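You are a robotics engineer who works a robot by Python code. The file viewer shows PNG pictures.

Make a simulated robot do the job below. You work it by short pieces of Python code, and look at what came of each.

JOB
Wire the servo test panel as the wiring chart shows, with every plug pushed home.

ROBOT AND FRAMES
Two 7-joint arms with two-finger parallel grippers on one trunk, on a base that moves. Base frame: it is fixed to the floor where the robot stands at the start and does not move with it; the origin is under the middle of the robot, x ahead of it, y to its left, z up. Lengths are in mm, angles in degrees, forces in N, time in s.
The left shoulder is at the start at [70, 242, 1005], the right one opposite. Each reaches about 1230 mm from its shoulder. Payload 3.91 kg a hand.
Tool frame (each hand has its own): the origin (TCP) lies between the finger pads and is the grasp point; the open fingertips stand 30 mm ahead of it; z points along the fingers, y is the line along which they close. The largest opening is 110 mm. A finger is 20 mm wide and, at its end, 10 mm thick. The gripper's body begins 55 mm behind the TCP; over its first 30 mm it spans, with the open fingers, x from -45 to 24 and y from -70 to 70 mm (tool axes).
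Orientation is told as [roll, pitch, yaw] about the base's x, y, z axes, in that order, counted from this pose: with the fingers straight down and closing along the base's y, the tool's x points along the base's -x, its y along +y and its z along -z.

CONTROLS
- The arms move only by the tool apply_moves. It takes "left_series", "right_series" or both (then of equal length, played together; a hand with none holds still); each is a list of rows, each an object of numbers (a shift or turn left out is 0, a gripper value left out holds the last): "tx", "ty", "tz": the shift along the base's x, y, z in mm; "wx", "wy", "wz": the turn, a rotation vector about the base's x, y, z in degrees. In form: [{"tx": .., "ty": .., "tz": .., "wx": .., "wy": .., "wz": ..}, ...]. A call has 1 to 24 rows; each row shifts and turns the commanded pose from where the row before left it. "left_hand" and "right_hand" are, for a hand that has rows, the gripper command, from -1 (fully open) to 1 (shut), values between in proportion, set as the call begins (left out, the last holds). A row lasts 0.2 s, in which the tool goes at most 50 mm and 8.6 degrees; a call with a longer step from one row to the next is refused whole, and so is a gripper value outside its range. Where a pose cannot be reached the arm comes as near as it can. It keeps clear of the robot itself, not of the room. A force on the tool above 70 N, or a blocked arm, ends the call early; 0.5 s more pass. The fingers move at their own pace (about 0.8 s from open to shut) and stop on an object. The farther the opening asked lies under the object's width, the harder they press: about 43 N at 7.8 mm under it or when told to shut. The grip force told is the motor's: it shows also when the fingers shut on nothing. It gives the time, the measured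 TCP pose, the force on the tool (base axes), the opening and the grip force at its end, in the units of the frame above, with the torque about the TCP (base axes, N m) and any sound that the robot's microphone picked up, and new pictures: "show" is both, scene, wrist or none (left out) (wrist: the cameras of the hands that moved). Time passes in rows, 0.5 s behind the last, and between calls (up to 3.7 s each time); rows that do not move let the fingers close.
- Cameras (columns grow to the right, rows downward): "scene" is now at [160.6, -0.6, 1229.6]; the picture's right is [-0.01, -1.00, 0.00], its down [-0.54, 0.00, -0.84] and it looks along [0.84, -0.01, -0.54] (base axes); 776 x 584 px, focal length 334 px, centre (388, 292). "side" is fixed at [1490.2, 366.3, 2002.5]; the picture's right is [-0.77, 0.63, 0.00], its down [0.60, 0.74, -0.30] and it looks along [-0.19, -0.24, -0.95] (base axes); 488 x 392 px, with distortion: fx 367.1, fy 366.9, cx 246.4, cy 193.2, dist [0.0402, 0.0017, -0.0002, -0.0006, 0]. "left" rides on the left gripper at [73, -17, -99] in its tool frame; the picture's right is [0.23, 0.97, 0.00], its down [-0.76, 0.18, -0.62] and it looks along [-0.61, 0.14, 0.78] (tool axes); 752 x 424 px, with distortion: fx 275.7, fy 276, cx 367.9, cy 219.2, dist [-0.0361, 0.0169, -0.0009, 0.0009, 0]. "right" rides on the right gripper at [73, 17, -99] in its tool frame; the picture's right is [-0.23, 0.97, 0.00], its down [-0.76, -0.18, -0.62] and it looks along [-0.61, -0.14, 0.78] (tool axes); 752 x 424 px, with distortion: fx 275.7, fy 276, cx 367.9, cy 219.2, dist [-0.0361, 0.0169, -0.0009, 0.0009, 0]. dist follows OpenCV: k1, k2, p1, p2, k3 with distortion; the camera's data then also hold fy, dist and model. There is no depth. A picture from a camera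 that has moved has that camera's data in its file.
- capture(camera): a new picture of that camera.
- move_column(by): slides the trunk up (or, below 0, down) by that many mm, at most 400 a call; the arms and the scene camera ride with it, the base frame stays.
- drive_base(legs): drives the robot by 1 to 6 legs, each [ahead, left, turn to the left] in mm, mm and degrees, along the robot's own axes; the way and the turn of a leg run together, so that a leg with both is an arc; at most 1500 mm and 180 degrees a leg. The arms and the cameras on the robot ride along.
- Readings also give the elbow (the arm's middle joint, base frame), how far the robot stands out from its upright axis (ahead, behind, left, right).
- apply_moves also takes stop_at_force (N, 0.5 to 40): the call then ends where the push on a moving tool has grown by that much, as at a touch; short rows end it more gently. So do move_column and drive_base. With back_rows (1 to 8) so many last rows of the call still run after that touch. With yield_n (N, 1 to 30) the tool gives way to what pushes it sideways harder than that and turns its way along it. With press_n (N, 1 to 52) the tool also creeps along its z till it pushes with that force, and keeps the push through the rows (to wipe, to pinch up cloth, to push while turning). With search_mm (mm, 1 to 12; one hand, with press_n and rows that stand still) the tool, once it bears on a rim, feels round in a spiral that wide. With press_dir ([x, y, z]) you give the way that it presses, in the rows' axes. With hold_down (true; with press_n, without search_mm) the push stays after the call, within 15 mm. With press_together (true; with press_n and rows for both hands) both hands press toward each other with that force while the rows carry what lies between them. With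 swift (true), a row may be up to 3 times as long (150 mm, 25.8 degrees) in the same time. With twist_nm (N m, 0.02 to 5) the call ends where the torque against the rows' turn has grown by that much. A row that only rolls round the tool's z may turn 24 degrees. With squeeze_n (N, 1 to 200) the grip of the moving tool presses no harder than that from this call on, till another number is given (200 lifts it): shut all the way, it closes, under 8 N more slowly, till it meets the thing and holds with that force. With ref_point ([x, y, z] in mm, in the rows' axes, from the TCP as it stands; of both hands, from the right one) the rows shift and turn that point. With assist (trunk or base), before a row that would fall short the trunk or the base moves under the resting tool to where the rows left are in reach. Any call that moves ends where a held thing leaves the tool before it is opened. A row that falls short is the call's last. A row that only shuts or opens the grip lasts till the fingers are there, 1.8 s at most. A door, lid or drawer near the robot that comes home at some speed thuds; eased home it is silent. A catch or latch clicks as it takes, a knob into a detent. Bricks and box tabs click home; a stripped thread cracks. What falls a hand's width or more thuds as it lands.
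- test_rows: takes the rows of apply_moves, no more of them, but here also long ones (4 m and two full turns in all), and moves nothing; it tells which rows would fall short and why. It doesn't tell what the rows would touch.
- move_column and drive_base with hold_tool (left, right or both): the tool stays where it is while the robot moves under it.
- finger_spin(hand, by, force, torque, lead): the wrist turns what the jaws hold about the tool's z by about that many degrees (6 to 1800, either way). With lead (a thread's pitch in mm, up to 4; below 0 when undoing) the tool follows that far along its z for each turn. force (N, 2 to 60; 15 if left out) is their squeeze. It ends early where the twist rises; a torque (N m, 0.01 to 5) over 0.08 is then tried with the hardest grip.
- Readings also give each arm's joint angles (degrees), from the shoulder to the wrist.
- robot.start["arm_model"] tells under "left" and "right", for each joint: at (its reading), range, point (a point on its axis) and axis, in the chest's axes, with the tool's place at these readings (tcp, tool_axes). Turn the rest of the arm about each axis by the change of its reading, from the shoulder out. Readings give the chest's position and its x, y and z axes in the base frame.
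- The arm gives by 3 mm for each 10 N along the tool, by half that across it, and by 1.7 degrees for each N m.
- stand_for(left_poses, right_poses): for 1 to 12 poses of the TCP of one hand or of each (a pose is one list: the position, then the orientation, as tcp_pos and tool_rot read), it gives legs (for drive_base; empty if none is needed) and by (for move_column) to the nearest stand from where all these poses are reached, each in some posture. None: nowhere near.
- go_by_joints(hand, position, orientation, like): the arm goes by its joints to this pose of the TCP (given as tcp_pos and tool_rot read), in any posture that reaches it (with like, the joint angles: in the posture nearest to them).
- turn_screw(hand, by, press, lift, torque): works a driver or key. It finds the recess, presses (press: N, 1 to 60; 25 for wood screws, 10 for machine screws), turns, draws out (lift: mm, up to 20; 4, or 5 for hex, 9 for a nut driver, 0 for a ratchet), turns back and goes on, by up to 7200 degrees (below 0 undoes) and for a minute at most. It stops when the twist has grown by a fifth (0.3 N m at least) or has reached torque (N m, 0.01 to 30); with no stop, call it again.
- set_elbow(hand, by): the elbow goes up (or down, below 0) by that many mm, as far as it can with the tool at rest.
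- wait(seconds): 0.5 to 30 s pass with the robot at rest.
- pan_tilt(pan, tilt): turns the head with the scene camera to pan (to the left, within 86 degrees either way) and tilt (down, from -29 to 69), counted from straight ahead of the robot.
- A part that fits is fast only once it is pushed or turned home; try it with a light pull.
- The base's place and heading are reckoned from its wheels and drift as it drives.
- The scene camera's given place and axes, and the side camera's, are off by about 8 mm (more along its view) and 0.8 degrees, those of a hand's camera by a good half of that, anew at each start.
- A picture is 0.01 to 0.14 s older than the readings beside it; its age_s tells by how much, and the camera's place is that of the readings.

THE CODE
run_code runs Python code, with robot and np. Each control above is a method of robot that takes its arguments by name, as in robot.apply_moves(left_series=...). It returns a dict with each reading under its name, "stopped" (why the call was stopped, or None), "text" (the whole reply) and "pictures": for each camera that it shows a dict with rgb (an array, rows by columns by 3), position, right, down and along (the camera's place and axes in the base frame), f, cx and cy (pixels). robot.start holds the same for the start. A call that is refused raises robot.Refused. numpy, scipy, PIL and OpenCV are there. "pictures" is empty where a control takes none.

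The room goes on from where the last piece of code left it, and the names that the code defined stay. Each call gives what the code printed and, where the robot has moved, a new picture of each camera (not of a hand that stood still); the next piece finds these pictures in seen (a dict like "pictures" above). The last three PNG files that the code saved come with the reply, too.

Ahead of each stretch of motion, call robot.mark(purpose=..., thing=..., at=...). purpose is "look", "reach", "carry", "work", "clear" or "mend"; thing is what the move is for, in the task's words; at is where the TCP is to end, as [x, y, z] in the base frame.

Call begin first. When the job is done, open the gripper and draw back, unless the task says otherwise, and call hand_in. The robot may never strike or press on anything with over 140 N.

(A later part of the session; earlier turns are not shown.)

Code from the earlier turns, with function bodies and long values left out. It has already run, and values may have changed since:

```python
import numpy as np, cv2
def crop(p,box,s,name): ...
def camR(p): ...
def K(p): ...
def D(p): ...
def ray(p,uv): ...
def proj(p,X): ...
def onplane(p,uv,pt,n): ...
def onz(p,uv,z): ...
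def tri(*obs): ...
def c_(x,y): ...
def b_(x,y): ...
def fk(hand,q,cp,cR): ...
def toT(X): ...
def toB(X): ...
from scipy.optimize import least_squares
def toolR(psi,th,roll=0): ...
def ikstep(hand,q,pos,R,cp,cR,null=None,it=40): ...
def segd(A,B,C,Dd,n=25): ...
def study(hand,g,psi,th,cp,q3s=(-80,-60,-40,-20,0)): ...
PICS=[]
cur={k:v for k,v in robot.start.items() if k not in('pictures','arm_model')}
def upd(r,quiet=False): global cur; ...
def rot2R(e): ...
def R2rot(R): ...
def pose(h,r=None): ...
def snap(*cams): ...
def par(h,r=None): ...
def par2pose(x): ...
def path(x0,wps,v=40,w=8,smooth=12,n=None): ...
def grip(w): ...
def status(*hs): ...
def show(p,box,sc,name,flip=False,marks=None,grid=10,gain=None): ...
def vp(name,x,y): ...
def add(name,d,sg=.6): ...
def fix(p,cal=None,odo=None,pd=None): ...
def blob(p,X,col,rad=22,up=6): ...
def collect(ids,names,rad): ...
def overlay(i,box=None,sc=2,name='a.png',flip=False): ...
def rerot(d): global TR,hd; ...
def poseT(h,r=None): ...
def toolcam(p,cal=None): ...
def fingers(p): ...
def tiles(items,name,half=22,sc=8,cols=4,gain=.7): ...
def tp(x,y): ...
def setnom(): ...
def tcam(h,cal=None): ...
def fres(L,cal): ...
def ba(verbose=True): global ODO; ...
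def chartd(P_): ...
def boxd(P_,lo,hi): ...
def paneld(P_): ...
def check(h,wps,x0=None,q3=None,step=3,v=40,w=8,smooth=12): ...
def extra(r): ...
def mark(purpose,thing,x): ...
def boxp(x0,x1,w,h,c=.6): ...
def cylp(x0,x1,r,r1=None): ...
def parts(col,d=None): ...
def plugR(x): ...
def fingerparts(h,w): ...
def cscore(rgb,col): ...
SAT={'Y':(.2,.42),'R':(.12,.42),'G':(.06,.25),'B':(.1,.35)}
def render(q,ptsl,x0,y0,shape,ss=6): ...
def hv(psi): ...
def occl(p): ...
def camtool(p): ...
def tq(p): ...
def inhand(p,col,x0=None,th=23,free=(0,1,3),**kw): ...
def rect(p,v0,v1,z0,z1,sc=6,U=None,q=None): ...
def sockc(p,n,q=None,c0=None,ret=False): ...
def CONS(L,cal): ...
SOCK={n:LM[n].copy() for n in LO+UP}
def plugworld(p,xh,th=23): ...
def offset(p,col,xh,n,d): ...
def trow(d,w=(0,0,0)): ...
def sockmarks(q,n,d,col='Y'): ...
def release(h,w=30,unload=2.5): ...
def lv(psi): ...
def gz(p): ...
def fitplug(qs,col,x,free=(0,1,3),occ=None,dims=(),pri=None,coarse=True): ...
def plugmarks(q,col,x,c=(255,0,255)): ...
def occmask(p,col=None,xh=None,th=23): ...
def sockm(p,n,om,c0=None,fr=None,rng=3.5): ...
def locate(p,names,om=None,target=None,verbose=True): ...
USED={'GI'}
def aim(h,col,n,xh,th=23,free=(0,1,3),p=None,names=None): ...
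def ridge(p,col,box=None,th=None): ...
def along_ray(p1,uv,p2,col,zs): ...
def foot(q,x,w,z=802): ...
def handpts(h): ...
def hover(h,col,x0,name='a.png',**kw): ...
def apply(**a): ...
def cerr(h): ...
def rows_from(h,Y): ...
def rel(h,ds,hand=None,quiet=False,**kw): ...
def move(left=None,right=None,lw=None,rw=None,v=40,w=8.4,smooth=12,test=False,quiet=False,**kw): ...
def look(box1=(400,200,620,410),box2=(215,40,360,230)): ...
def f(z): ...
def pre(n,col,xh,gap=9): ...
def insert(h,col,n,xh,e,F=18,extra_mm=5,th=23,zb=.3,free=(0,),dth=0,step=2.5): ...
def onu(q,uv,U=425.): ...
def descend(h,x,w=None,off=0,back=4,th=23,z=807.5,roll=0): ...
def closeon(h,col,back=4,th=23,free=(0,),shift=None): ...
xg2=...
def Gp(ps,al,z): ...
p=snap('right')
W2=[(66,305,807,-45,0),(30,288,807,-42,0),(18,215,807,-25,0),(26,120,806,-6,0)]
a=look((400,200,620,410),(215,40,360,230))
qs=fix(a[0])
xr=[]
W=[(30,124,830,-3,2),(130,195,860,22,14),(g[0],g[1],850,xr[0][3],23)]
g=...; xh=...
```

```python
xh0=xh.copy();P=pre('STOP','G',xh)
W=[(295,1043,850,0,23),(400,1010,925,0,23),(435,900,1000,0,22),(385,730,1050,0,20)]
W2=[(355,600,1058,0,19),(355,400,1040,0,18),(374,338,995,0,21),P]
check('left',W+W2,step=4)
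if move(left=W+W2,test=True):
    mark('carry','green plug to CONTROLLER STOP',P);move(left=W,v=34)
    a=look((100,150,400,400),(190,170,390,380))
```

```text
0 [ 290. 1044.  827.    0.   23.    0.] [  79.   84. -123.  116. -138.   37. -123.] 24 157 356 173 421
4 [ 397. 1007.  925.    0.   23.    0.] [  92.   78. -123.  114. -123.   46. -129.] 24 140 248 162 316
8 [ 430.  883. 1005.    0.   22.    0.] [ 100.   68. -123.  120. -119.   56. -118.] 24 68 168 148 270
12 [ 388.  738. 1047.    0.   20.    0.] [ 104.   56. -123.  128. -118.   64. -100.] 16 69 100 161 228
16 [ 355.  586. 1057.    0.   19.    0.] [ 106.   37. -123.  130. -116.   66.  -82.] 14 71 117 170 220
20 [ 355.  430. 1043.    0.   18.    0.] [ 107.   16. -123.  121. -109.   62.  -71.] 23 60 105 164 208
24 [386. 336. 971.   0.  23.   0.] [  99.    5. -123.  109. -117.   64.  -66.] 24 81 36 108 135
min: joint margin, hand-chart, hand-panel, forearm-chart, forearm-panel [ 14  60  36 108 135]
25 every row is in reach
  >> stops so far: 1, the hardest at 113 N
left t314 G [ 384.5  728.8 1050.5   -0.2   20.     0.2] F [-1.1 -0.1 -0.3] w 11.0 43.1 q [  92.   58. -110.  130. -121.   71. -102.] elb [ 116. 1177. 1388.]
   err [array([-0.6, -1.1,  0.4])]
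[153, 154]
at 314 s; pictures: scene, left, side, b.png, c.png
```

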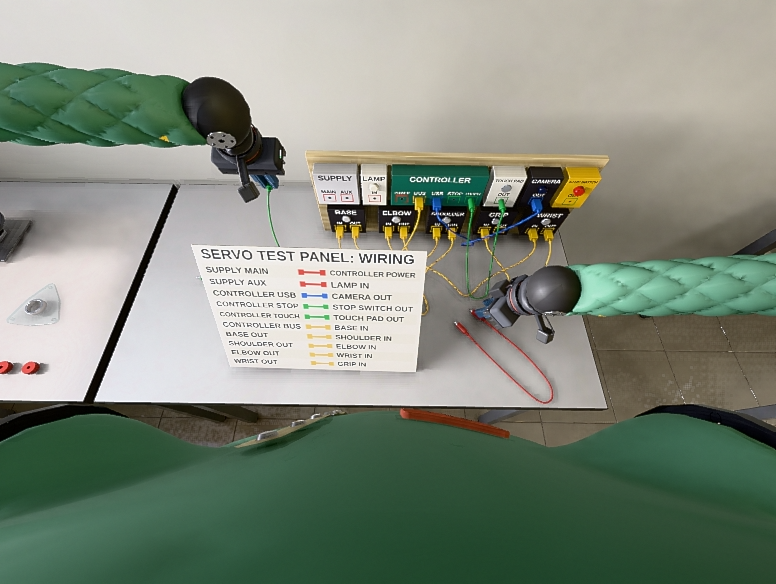

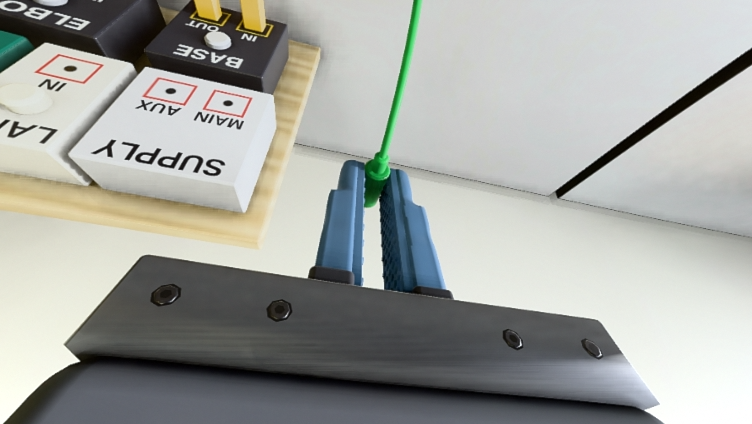

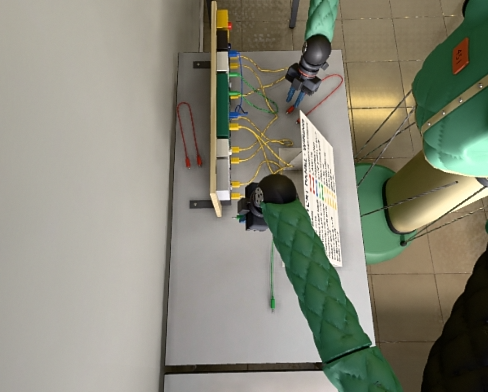

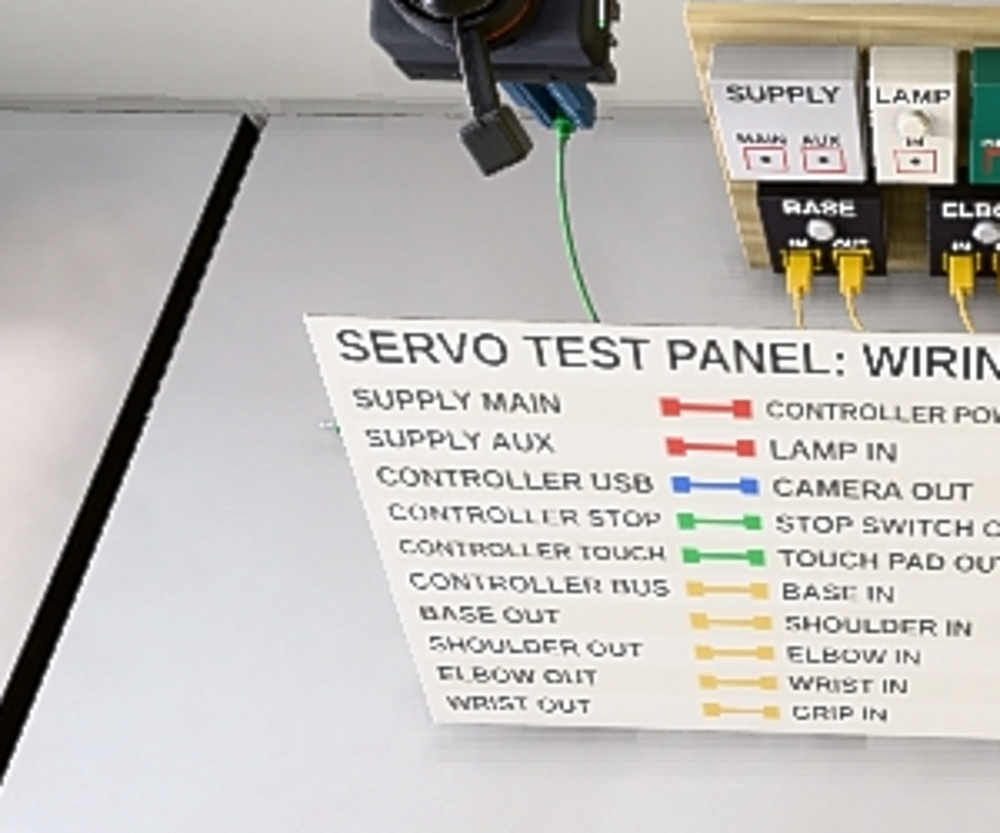

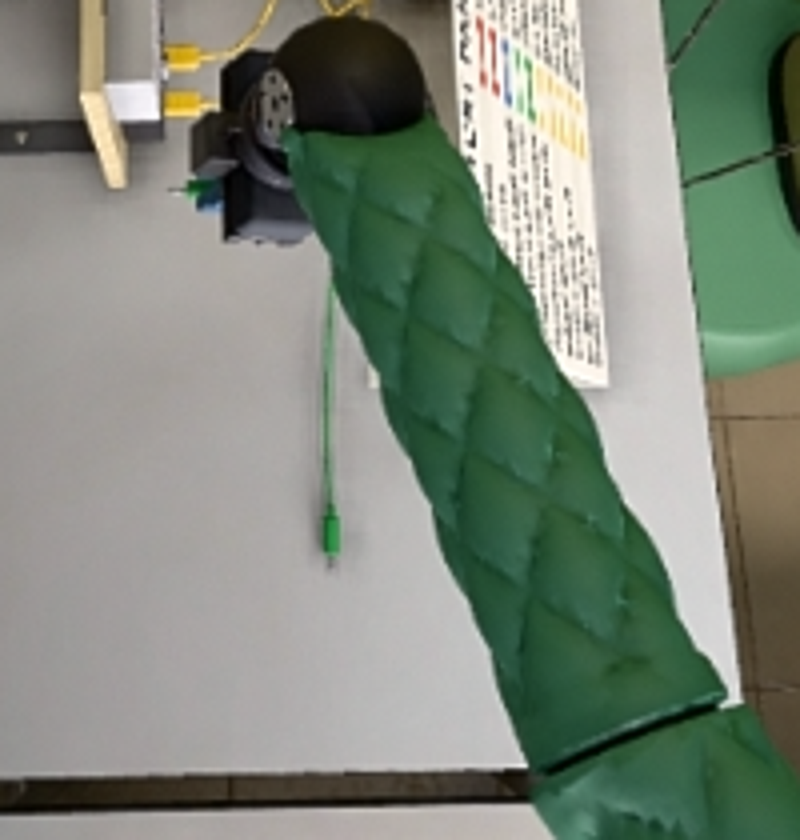

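```python
W2=[(398,660,1062,-22,20),(395,520,1058,-28,20),(380,400,1028,-15,20),(378,338,992,0,21),P]
check('left',W2,step=2)
if move(left=W2,test=True):
    move(left=W2,v=30)
    SAT['G']=(.16,.3)
    xh,e=aim('left','G','STOP',xh,free=(0,1));SAT['G']=(.06,.25)
    a=look((250,150,500,300),(190,90,330,290))
```

```text
0 [ 387.  716. 1053.   -4.   20.    0.] [  92.   57. -110.  129. -120.   69. -106.] 15 73 105 162 224
2 [ 396.  666. 1061.  -20.   20.    0.] [  94.   53. -110.  127. -116.   65. -119.] 17 86 104 176 213
4 [ 397.  592. 1060.  -25.   20.    0.] [  94.   45. -110.  126. -116.   64. -118.] 18 87 95 179 199
6 [ 394.  514. 1056.  -27.   20.    0.] [  94.   36. -110.  123. -116.   65. -113.] 21 83 91 178 194
8 [ 385.  438. 1037.  -19.   20.    0.] [  92.   26. -110.  120. -118.   69.  -98.] 24 61 82 158 182
10 [ 379.  368. 1009.   -7.   21.    0.] [  90.   16. -110.  114. -120.   74.  -82.] 30 51 63 130 161
12 [386. 336. 971.   0.  23.   0.] [  85.   11. -110.  109. -125.   77.  -74.] 34 81 36 100 129
min: joint margin, hand-chart, hand-panel, forearm-chart, forearm-panel [ 15  49  36 100 129]
13 every row is in reach
  >> stops so far: 1, the hardest at 113 N
left t318 G [385.2 335.3 971.6  -0.   23.1  -0.1] F [-0.3  0.   0. ] w 11.0 43.2 q [  83.   12. -107.  111. -127.   81.  -75.] elb [ 339.  820. 1310.]
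   err [array([-1. , -0.4,  0.7])]
pic 155 in hand [ 2.3 -0.1 -1.   0.   0.   0. ]
    LAMP [-3.0, 2.5] score 0.92 vis 43 53
    POWER [-2.5, 2.38] score 0.81 vis 43 53
panel shift [1.58, -0.96, 1.48]
tip [417.1 334.3 972.3] socket-tip [9.44, 0.62, -1.63] plug ypr [ 0.  -0.1 -0.2]
[156, 157]
at 318 s; pictures: scene, left, side, a.png, b.png, c.png
```

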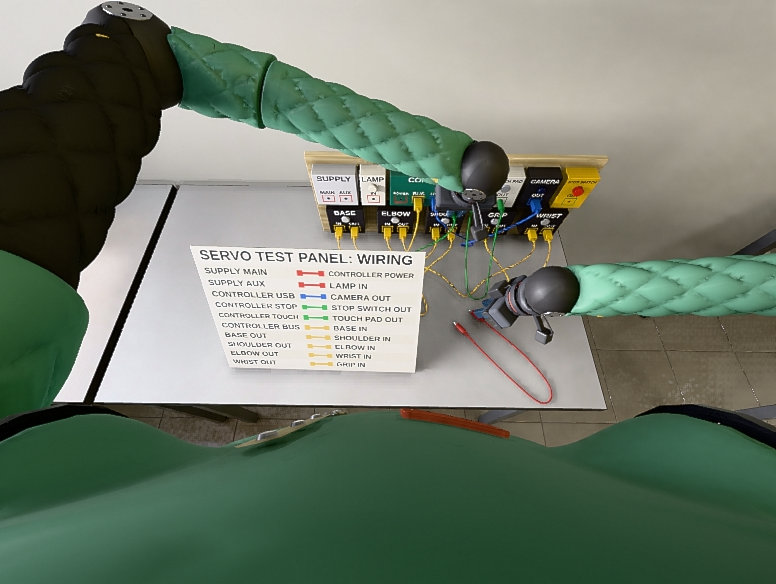

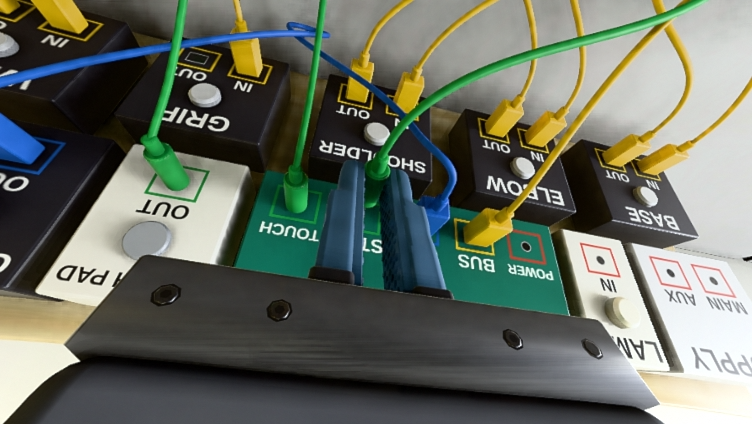

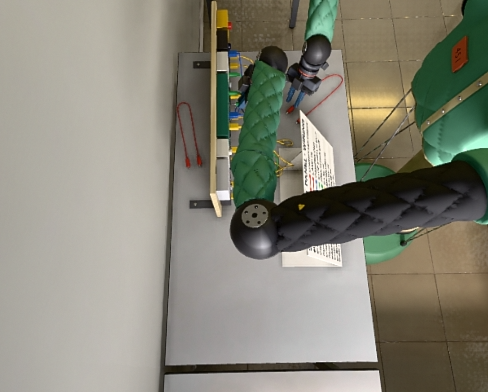

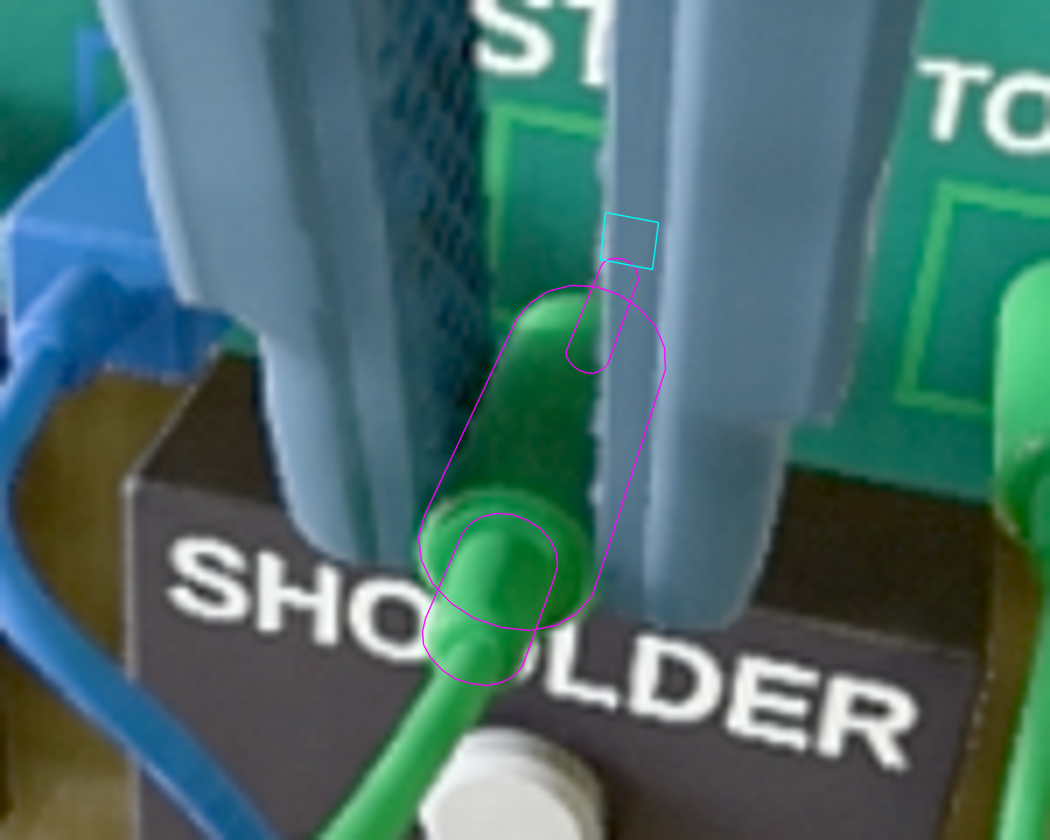

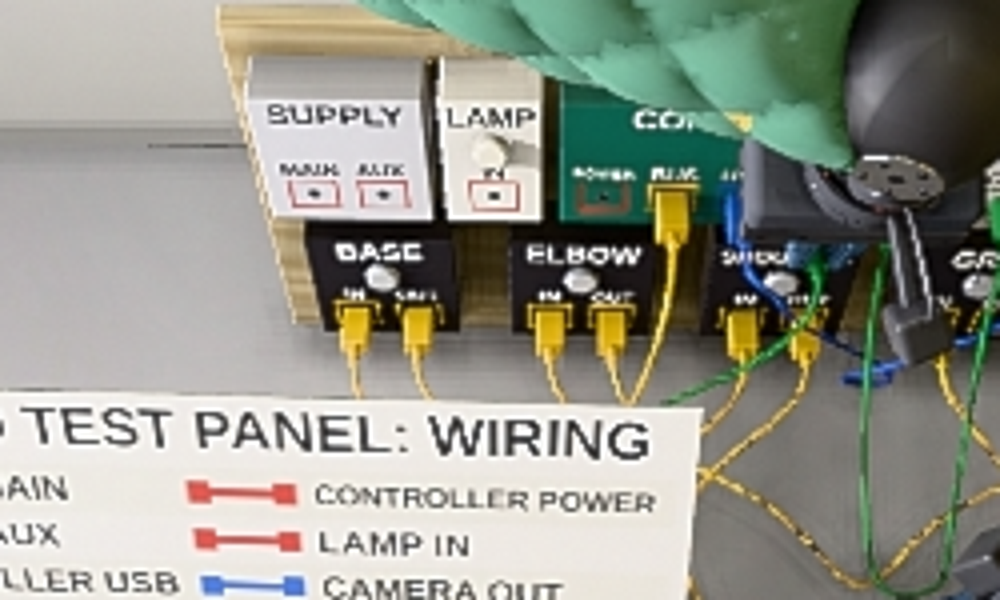

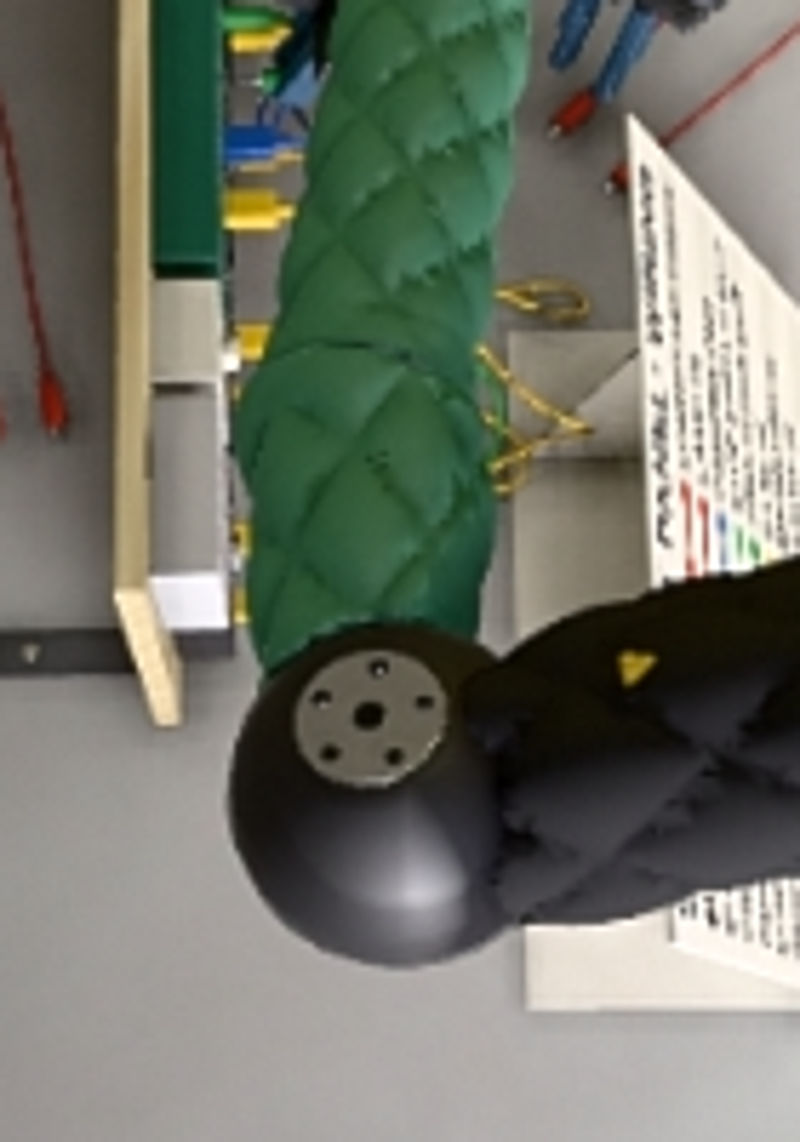

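```python
p=PICS[155];q=fix(p)
def corners(q,lst,d0=np.zeros(3),sg=1.5):
    f=lambda d:np.r_[np.concatenate([(proj(q,SOCK[n]+d+[0,13.3*a_,10.85*b_])[0]-np.array(uv))/s_ for n,a_,b_,uv,s_ in lst]),(d-d0)/sg]
    r=least_squares(f,d0);print('shift',r.x.round(2),'res',r.fun.round(1));return r.x
L=[('STOP',1,1,vp('a.png',500,111),.3),('TOUCH',1,1,vp('a.png',945,191),.3),('TOUCH',1,-1,vp('a.png',908,397),.3)]
for n in('LAMP','POWER'):
    r=sockm(p,n,occmask(p,'G',xh));L.append((n,0,0,proj(q,[425,*r[0]])[0],.5))
d=corners(q,L);e=offset(p,'G',xh,'STOP',d)
```

```text
shift [ 1.  -1.5  1.6] res [-0.7  0.  -1.1  0.7  1.8 -0.3  0.3 -0.8  0.1 -0.5  0.7 -1.   1.1]
tip [417.1 334.3 972.3] socket-tip [8.9, 0.08, -1.49] plug ypr [ 0.  -0.1 -0.2]
at 318 s; pictures: none, as the robot has not moved
```

```python
e[2]+=.2
SAT['G']=(.16,.3);xh,e=insert('left','G','STOP',xh,e,zb=.2,extra_mm=4.5);SAT['G']=(.06,.25)
```

```text
>> heard: snap
  >> stops so far: 1, the hardest at 113 N
left t321 G [406.9 335.8 971.6   0.2  22.6   0.2] F [-13.3   3.9   3.5] w 11.0 43.5 q [  83.   12. -106.  108. -126.   79.  -78.] elb [ 339.  818. 1311.]
moved [21.7  0.4  0.   0.2 -0.5  0.3] expected 22.197927212297135 torque [0.1, 0.25, 0.14]
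pic 158 in hand [ 1.9 -0.1 -1.   0.   0.   0. ]
    LAMP [0.25, 0.25] score 0.94 vis 43 53
    POWER [0.62, 0.25] score 0.80 vis 43 53
panel shift [0.18, 0.58, 0.16]
tip [437.5 336.5 970.6] socket-tip [-12.37, -0.08, -1.27] plug ypr [ 0.2  0.3 -0. ]
at 321 s; pictures: scene, left, side, a.png
```

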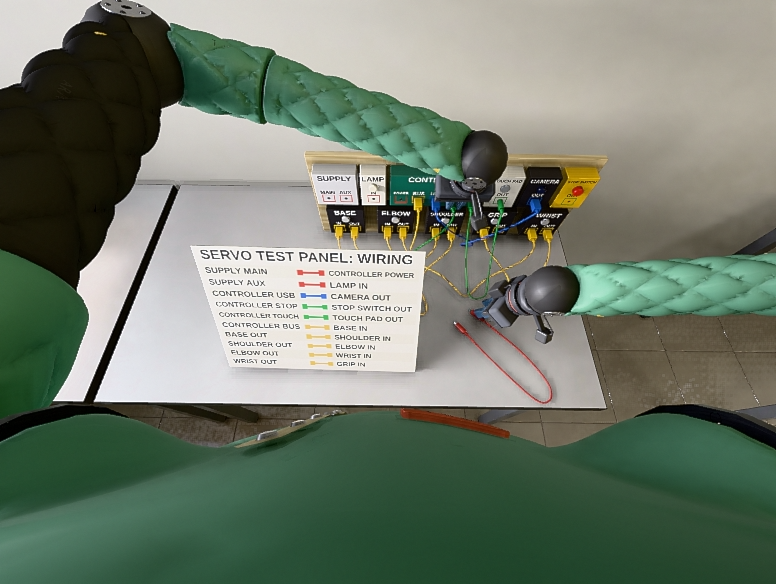

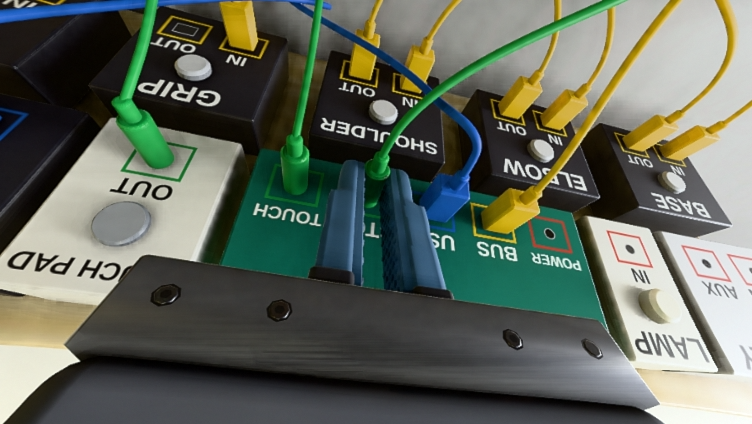

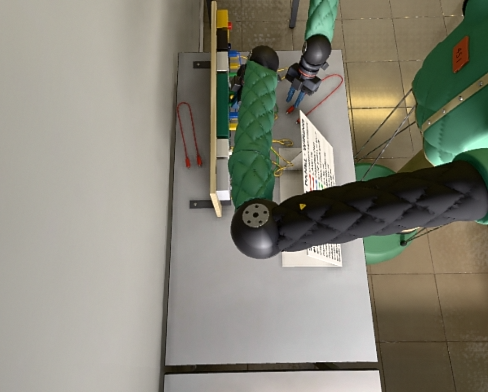

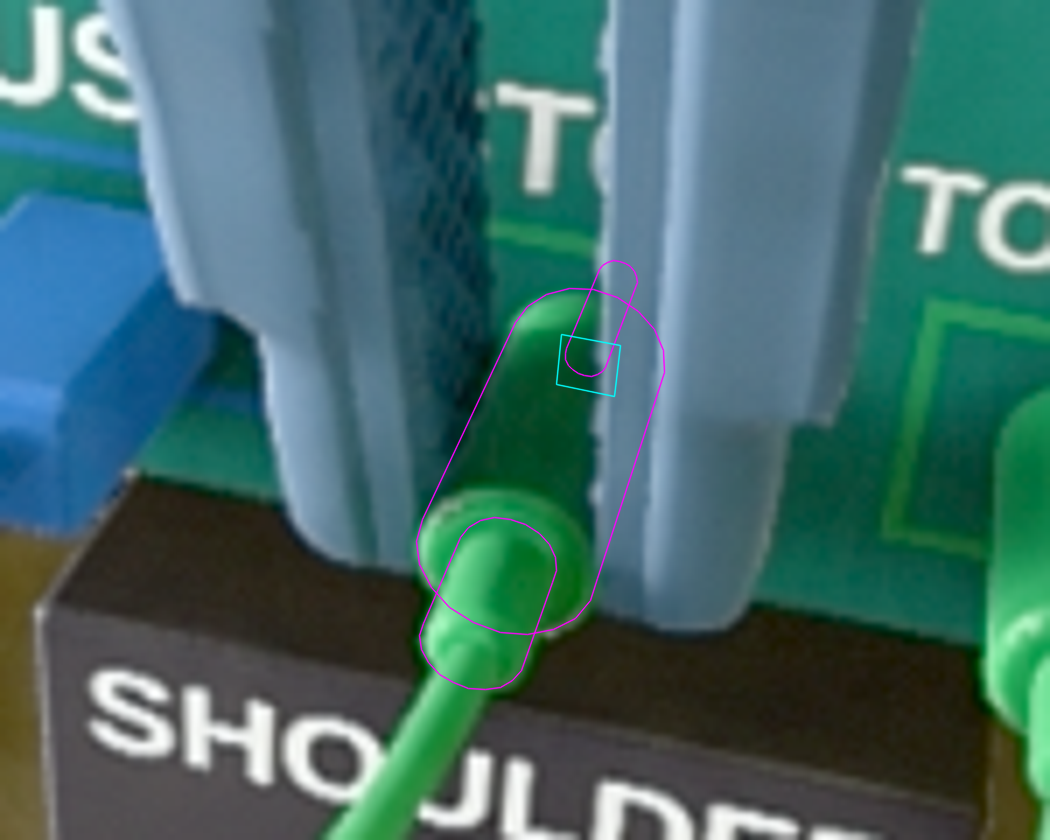

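```python
USED.add('STOP')
W=[(386,336,1000,0,19),(366,400,1055,5,18),(355,600,1055,50,19),(340,730,1000,80,22),(335,745,950,85,23)]
check('left',W,step=3)
if move(left=W,test=True):
    mark('clear','green plug in CONTROLLER STOP',W[0]);release('left',23)
    mark('reach','free plug of the green lead from CONTROLLER STOP',(320,740,807,88,23));move(left=W)
    p=snap('left');a=look((250,150,450,280),(200,110,320,290))
```

```text
2 [ 372.  382. 1040.    4.   18.    0.] [  90.   17. -106.  115. -115.   79.  -74.] 29 80 93 158 188
5 [ 361.  484. 1055.   24.   18.    0.] [  91.   26. -106.  122. -114.   85.  -58.] 22 78 105 168 204
8 [ 356.  588. 1055.   47.   19.    0.] [  90.   36. -106.  125. -112.   90.  -42.] 19 87 99 168 200
11 [ 345.  690. 1017.   71.   21.    0.] [  86.   45. -106.  125. -113.   95.  -27.] 19 59 60 134 163
14 [335. 745. 950.  85.  23.   0.] [  79.   49. -106.  122. -117.   95.  -18.] 20 53 49 83 114
min: joint margin, hand-chart, hand-panel, forearm-chart, forearm-panel [ 19  53  39  83 114]
15 every row is in reach
  >> stops so far: 1, the hardest at 113 N
  >> stops so far: 1, the hardest at 113 N
left t325 G [335.  746.5 949.9  85.2  23.2   0.3] F [-0.2  0.4  0. ] w 23.1 0.0 q [  78.   49. -104.  123. -117.   97.  -18.] elb [ 175. 1121. 1293.]
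   err [array([ 0.1,  1.4, -0.2])]
[160, 161]
at 325 s; pictures: scene, left, side, b.png, c.png
```

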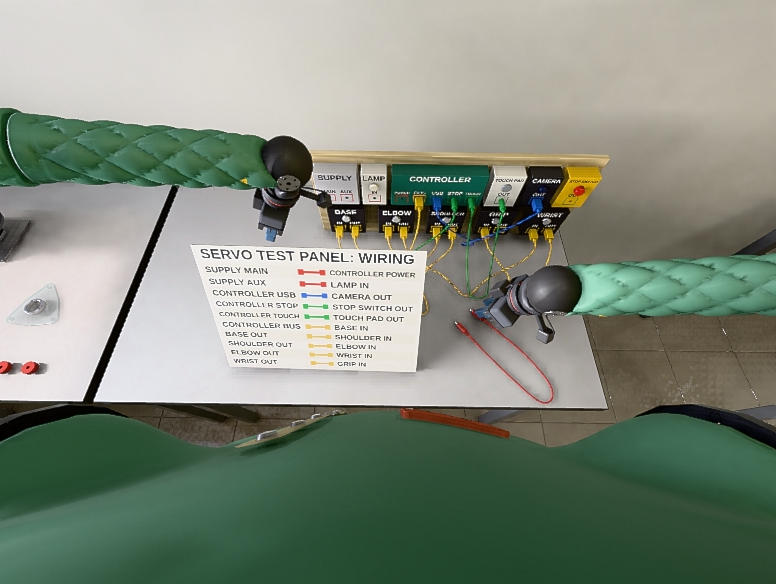

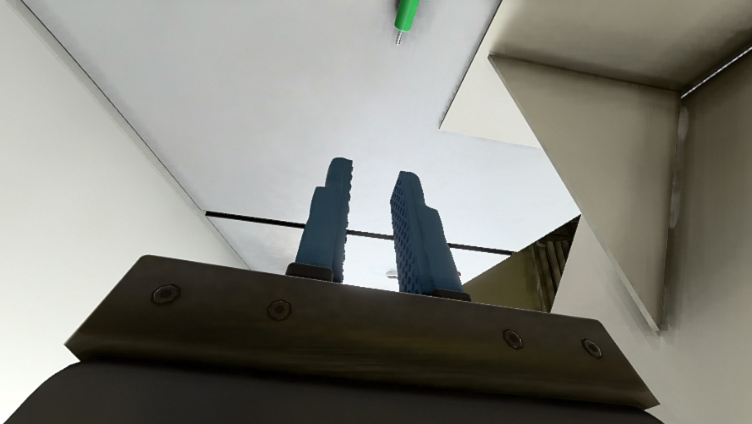

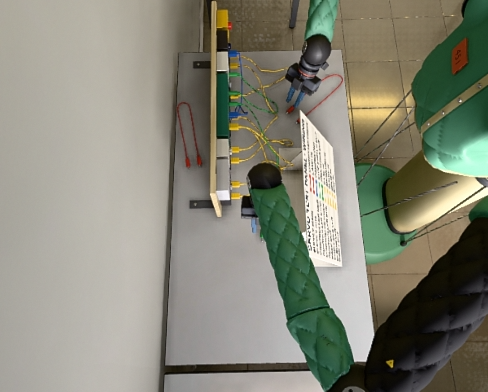

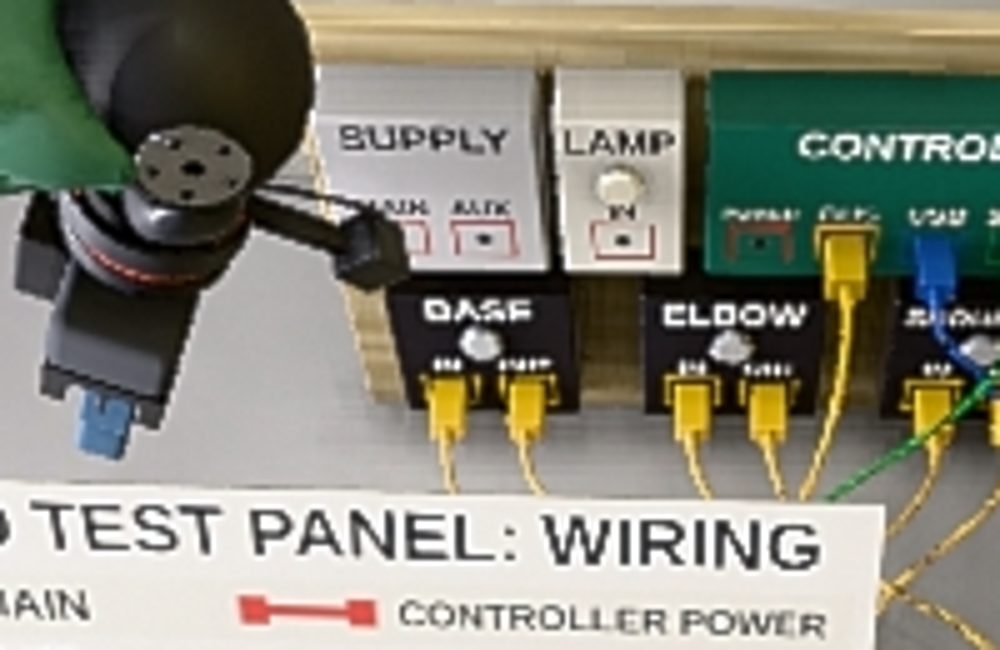

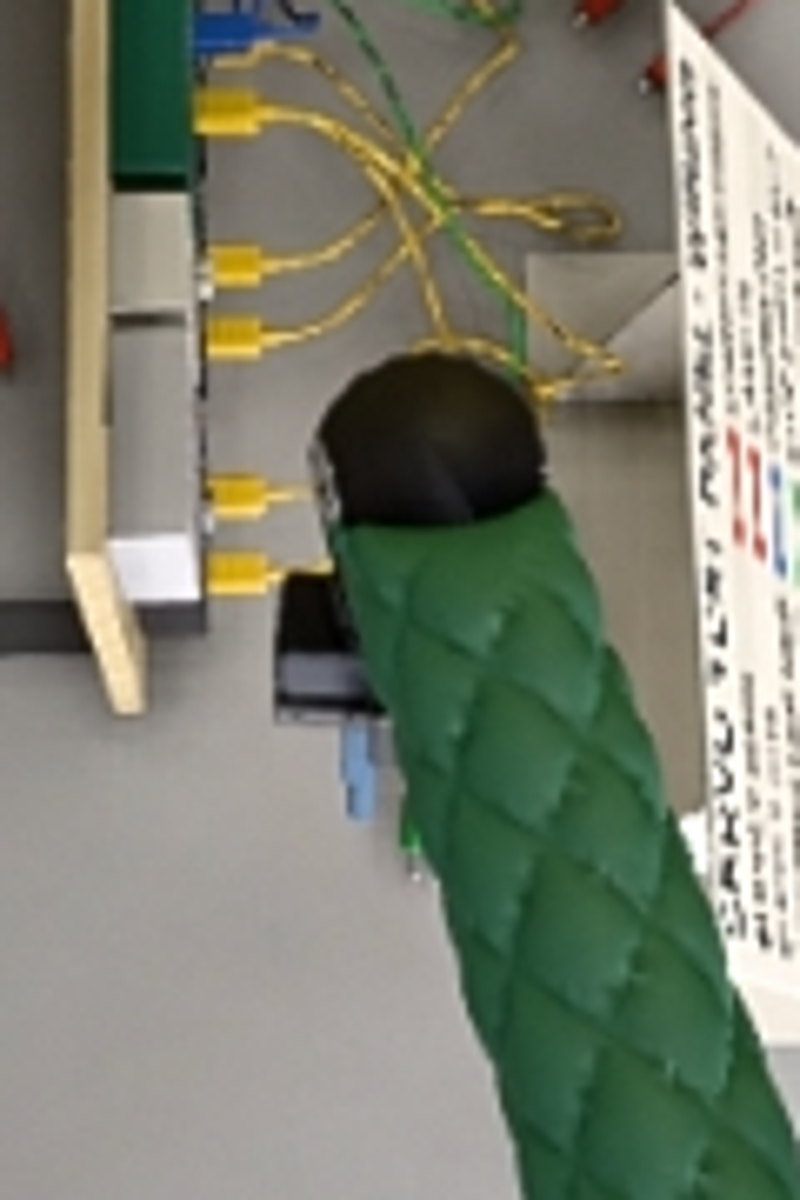

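```python
q=fix(p);t=onz(q,(397,45),806.7);b=onz(q,(408,0),806.7);ps=np.degrees(np.arctan2(t[1]-b[1],t[0]-b[0]));print(t,b,ps)
c=t-26*hv(ps);x=fitplug([q],'G',(c[0],c[1],806.7,ps));print(x)
show(p,(360,0,450,60),9,'a.png',True,marks=plugmarks(q,'G',x))
for ps,ro in((85,0),(90,0),(95,0),(88,4)):
    g=x[:3]-4*hv(ps);print(ps,ro);check('left',[(g[0],g[1],870,ps,23,ro),(g[0],g[1],807,ps,23,ro)],step=50)
```

```text
[325.6 756.1 806.7] [324.8 724.6 806.7] 88.54249834956599
[323.7 728.4 806.7  86.2   0.    0. ]
85 0
4 [323. 724. 807.  85.  23.   0.] [  64.   44. -104.  113. -128.   92.  -17.] 23 55 52 -12 70
min: joint margin, hand-chart, hand-panel, forearm-chart, forearm-panel [ 19  46  46 -12  70]
90 0
4 [324. 724. 807.  90.  23.   0.] [  65.   43. -104.  112. -126.   92.  -13.] 23 62 46 -7 63
min: joint margin, hand-chart, hand-panel, forearm-chart, forearm-panel [18 54 45 -7 63]
95 0
4 [324. 724. 807.  95.  23.   0.] [  65.   43. -104.  111. -124.   92.   -9.] 23 70 40 -2 56
min: joint margin, hand-chart, hand-panel, forearm-chart, forearm-panel [18 55 40 -2 56]
88 4
4 [324. 724. 807.  88.  23.   4.] [  65.   43. -104.  111. -123.   92.  -17.] 23 73 39 0 53
min: joint margin, hand-chart, hand-panel, forearm-chart, forearm-panel [18 56 39  0 53]
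at 325 s; pictures: a.png
```

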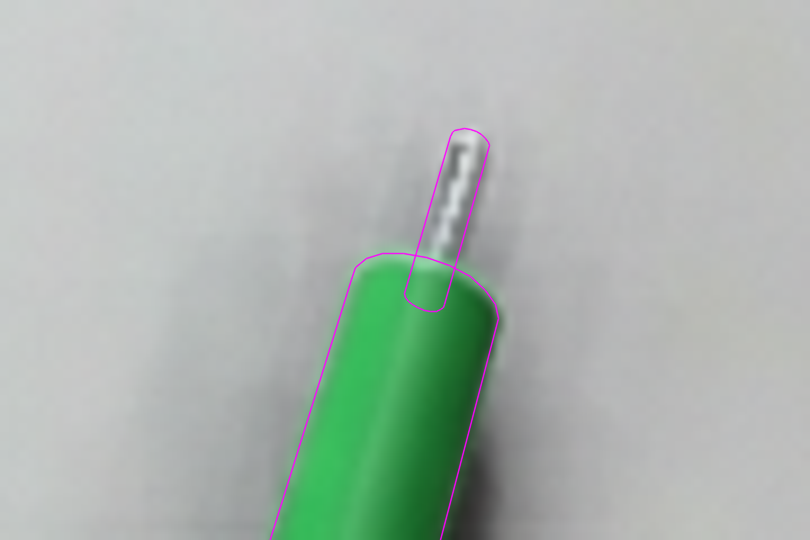

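```python
for ps,ro,q3 in((105,0,-104),(105,2,-104),(110,0,-104),(100,0,-120),(105,2,-95),(105,2,-115)):
    g=x[:3]-4*hv(ps);print(ps,ro,q3);check('left',[(g[0],g[1],870,ps,23,ro),(g[0],g[1],807,ps,23,ro)],step=50,q3=q3)
```

```text
105 0 -104
5 [325. 725. 807. 105.  23.   0.] [  66.   43. -104.  110. -119.   92.   -1.] 23 85 23 7 43
min: joint margin, hand-chart, hand-panel, forearm-chart, forearm-panel [18 57 23  7 43]
105 2 -104
5 [325. 725. 807. 105.  23.   2.] [  66.   42. -104.  109. -117.   92.   -2.] 23 92 19 11 37
min: joint margin, hand-chart, hand-panel, forearm-chart, forearm-panel [18 57 19 11 37]
110 0 -104
5 [325. 725. 807. 110.  23.   0.] [  66.   42. -104.  109. -117.   92.    3.] 23 93 13 12 37
min: joint margin, hand-chart, hand-panel, forearm-chart, forearm-panel [18 57 13 12 37]
100 0 -120
4 [324. 724. 807. 100.  23.   0.] [  78.   39. -120.  110. -115.   82.    0.] 27 78 34 34 45
min: joint margin, hand-chart, hand-panel, forearm-chart, forearm-panel [24 56 34 34 45]
105 2 -95
5 [325. 725. 807. 105.  23.   2.] [  59.   43.  -95.  109. -121.   97.   -5.] 18 92 19 -7 40
min: joint margin, hand-chart, hand-panel, forearm-chart, forearm-panel [13 57 19 -7 39]
105 2 -115
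5 [325. 725. 807. 105.  23.   2.] [  74.   40. -115.  109. -112.   85.    1.] 30 92 19 35 35
min: joint margin, hand-chart, hand-panel, forearm-chart, forearm-panel [24 57 19 35 35]
at 325 s; pictures: none, as the robot has not moved
```

```python
r=upd(robot.set_elbow(hand='left',by=65),True);status('left')
g=x[:3]-4*hv(96)
move(left=[(g[0]+2,g[1]+6,890,94,23),(g[0],g[1],852,96,23)],lw=26,v=30)
x=hover('left','G',(x[0],x[1],x[3]))
g=x[:3]-4*hv(96);check('left',[(g[0],g[1],807,96,23)],step=50)
```

```text
left t326 G [335.  746.  950.1  85.2  23.2   0.5] F [-0.2  0.1  0.5] w 23.1 0.1 q [  89.   46. -118.  123. -113.   89.  -14.] elb [ 203. 1101. 1360.]
  >> stops so far: 1, the hardest at 113 N
left t328 G [323.3 723.9 851.2  95.5  22.7  -0.1] F [0.4 1.  0.1] w 26.0 0.1 q [  80.   42. -118.  116. -116.   86.   -3.] elb [ 223. 1069. 1291.]
   err [array([-1.1, -0.1, -0.8])]
pic 162 plug [322.8 727.  806.7  86.6   0.    0. ]
1 [323. 723. 807.  96.  23.   0.] [  76.   40. -118.  111. -118.   84.   -3.] 29 70 40 26 51
min: joint margin, hand-chart, hand-panel, forearm-chart, forearm-panel [29 64 40 26 51]
at 328 s; pictures: scene, left, side, a.png
```

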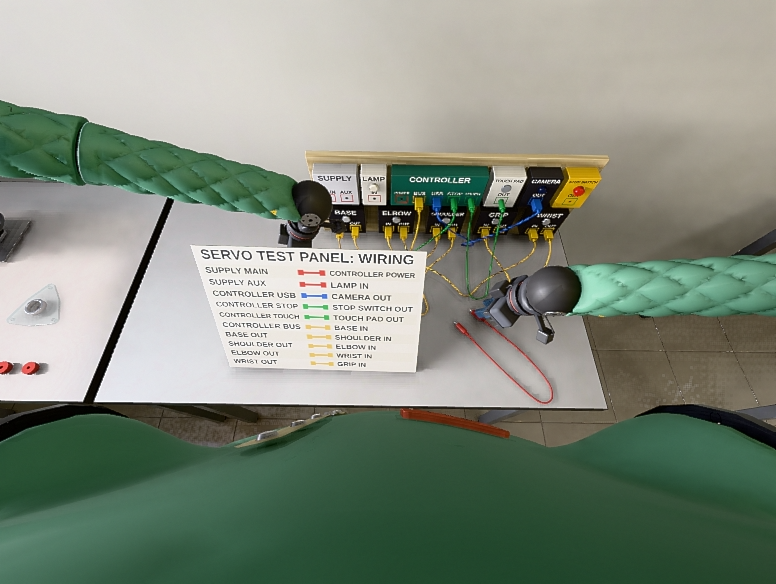

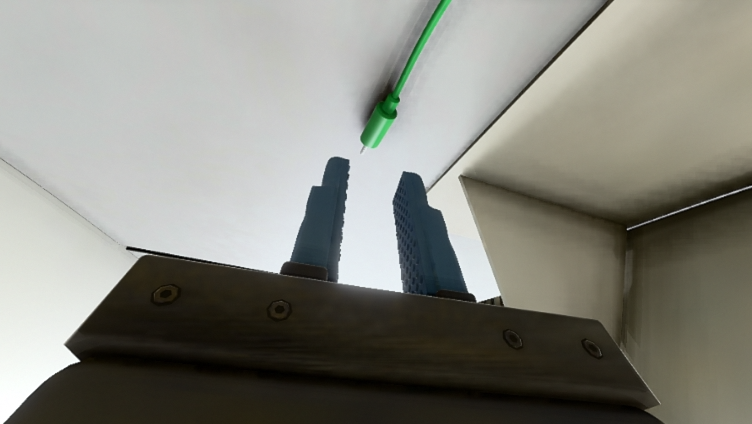

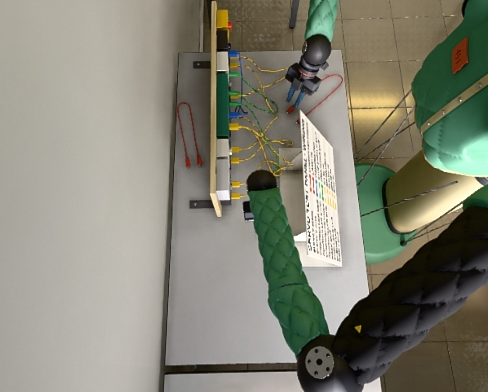

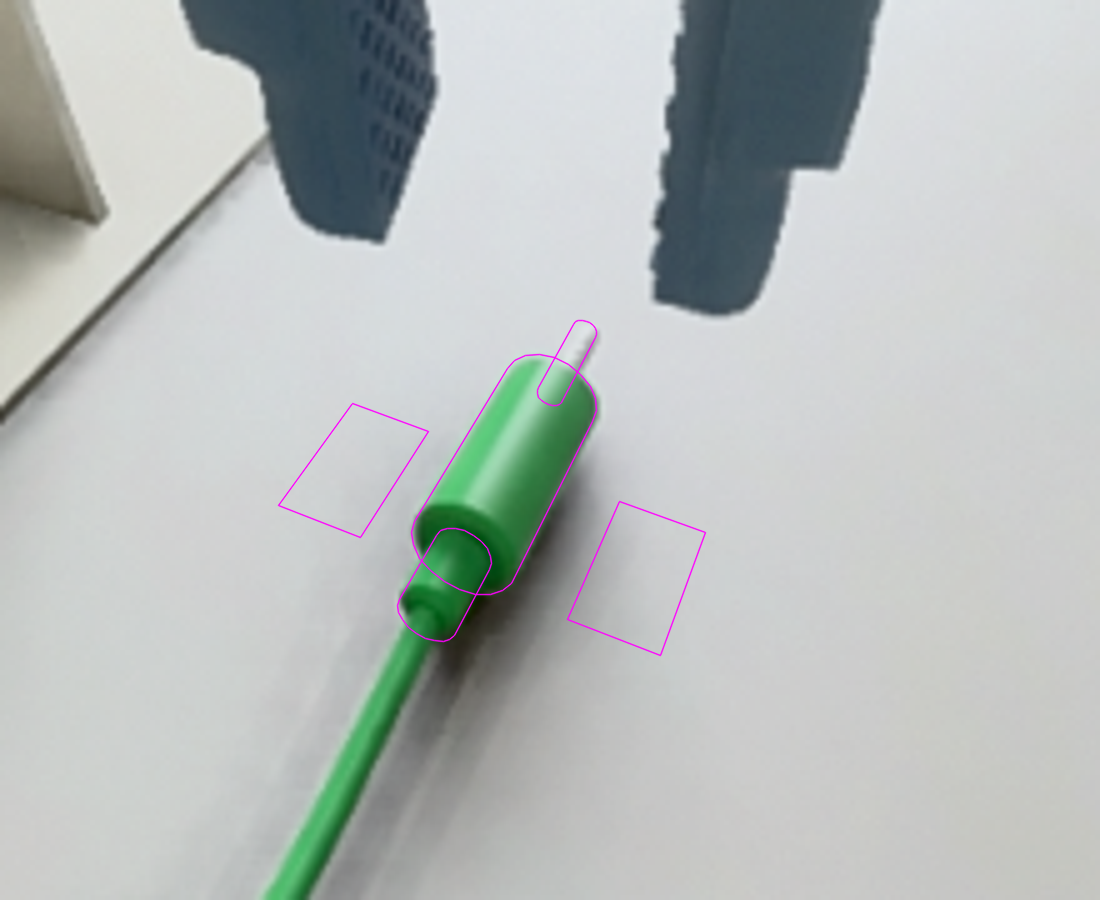

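```python
x0=x.copy();x0[3]=94
if descend('left',x0,back=5.3,z=807.1):
    xh=closeon('left','G',5)
    P=pre('SW','G',xh)
    W=[(326,725,870,92,23),(340,700,980,70,22),(358,600,1060,28,20),(360,470,1075,5,19)]
    W2=[(360,300,1070,0,18),(364,130,1040,0,19),(374,68,995,0,21),P]
    check('left',W+W2,step=4)
    if move(left=W+W2,test=True):
        mark('carry','green plug to STOP SWITCH OUT',P);move(left=W,v=34)
        a=look((300,130,560,330),(200,60,330,230))
```

```text
>> stops so far: 1, the hardest at 113 N
left t329 G [321.9 722.5 808.4  94.4  23.4   0. ] F [-0.5 -0.9  0.4] w 26.0 0.1 q [  78.   40. -120.  113. -118.   84.   -3.] elb [ 235. 1054. 1270.]
  >> stops so far: 1, the hardest at 113 N
left t330 G [321.9 722.5 808.5  94.4  23.4   0. ] F [ 0.2 -0.4 -0.4] w 10.9 42.7 q [  78.   39. -120.  113. -118.   84.   -3.] elb [ 235. 1054. 1270.]
pic 163 in hand [ 5.9  0.  -1.8  0.   0.   0. ]
1 [326. 724. 866.  92.  23.   0.] [  83.   41. -120.  116. -115.   85.   -6.] 27 60 42 47 62
5 [343. 683. 994.  63.  22.   0.] [  95.   40. -120.  126. -114.   85.  -29.] 18 50 51 115 154
9 [ 356.  609. 1052.   32.   20.    0.] [ 102.   36. -120.  128. -114.   78.  -52.] 16 73 104 166 210
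13 [ 360.  467. 1074.    5.   19.    0.] [ 107.   21. -120.  124. -110.   67.  -69.] 20 90 130 191 232
17 [ 360.  313. 1070.    0.   18.    0.] [ 109.    3. -120.  112. -101.   62.  -69.] 26 131 127 202 230
21 [ 363.  162. 1046.    0.   19.    0.] [ 107.  -13. -120.   95.  -95.   60.  -71.] 10 226 104 251 208
25 [382.  66. 971.   0.  23.   0.] [  96.  -22. -120.   79. -103.   64.  -72.] 1 308 39 223 139
min: joint margin, hand-chart, hand-panel, forearm-chart, forearm-panel [ 1 46 39 34 54]
25 every row is in reach
  >> stops so far: 1, the hardest at 113 N
left t334 G [ 360.   468.  1074.7    4.9   18.7   -0.4] F [ 0.1  0.3 -1.4] w 10.9 43.2 q [ 100.   26. -112.  125. -112.   76.  -72.] elb [ 302.  943. 1452.]
   err [array([ 0.3, -1.7, -0.2])]
[164, 165]
at 334 s; pictures: scene, left, side, h.png, b.png, c.png
```

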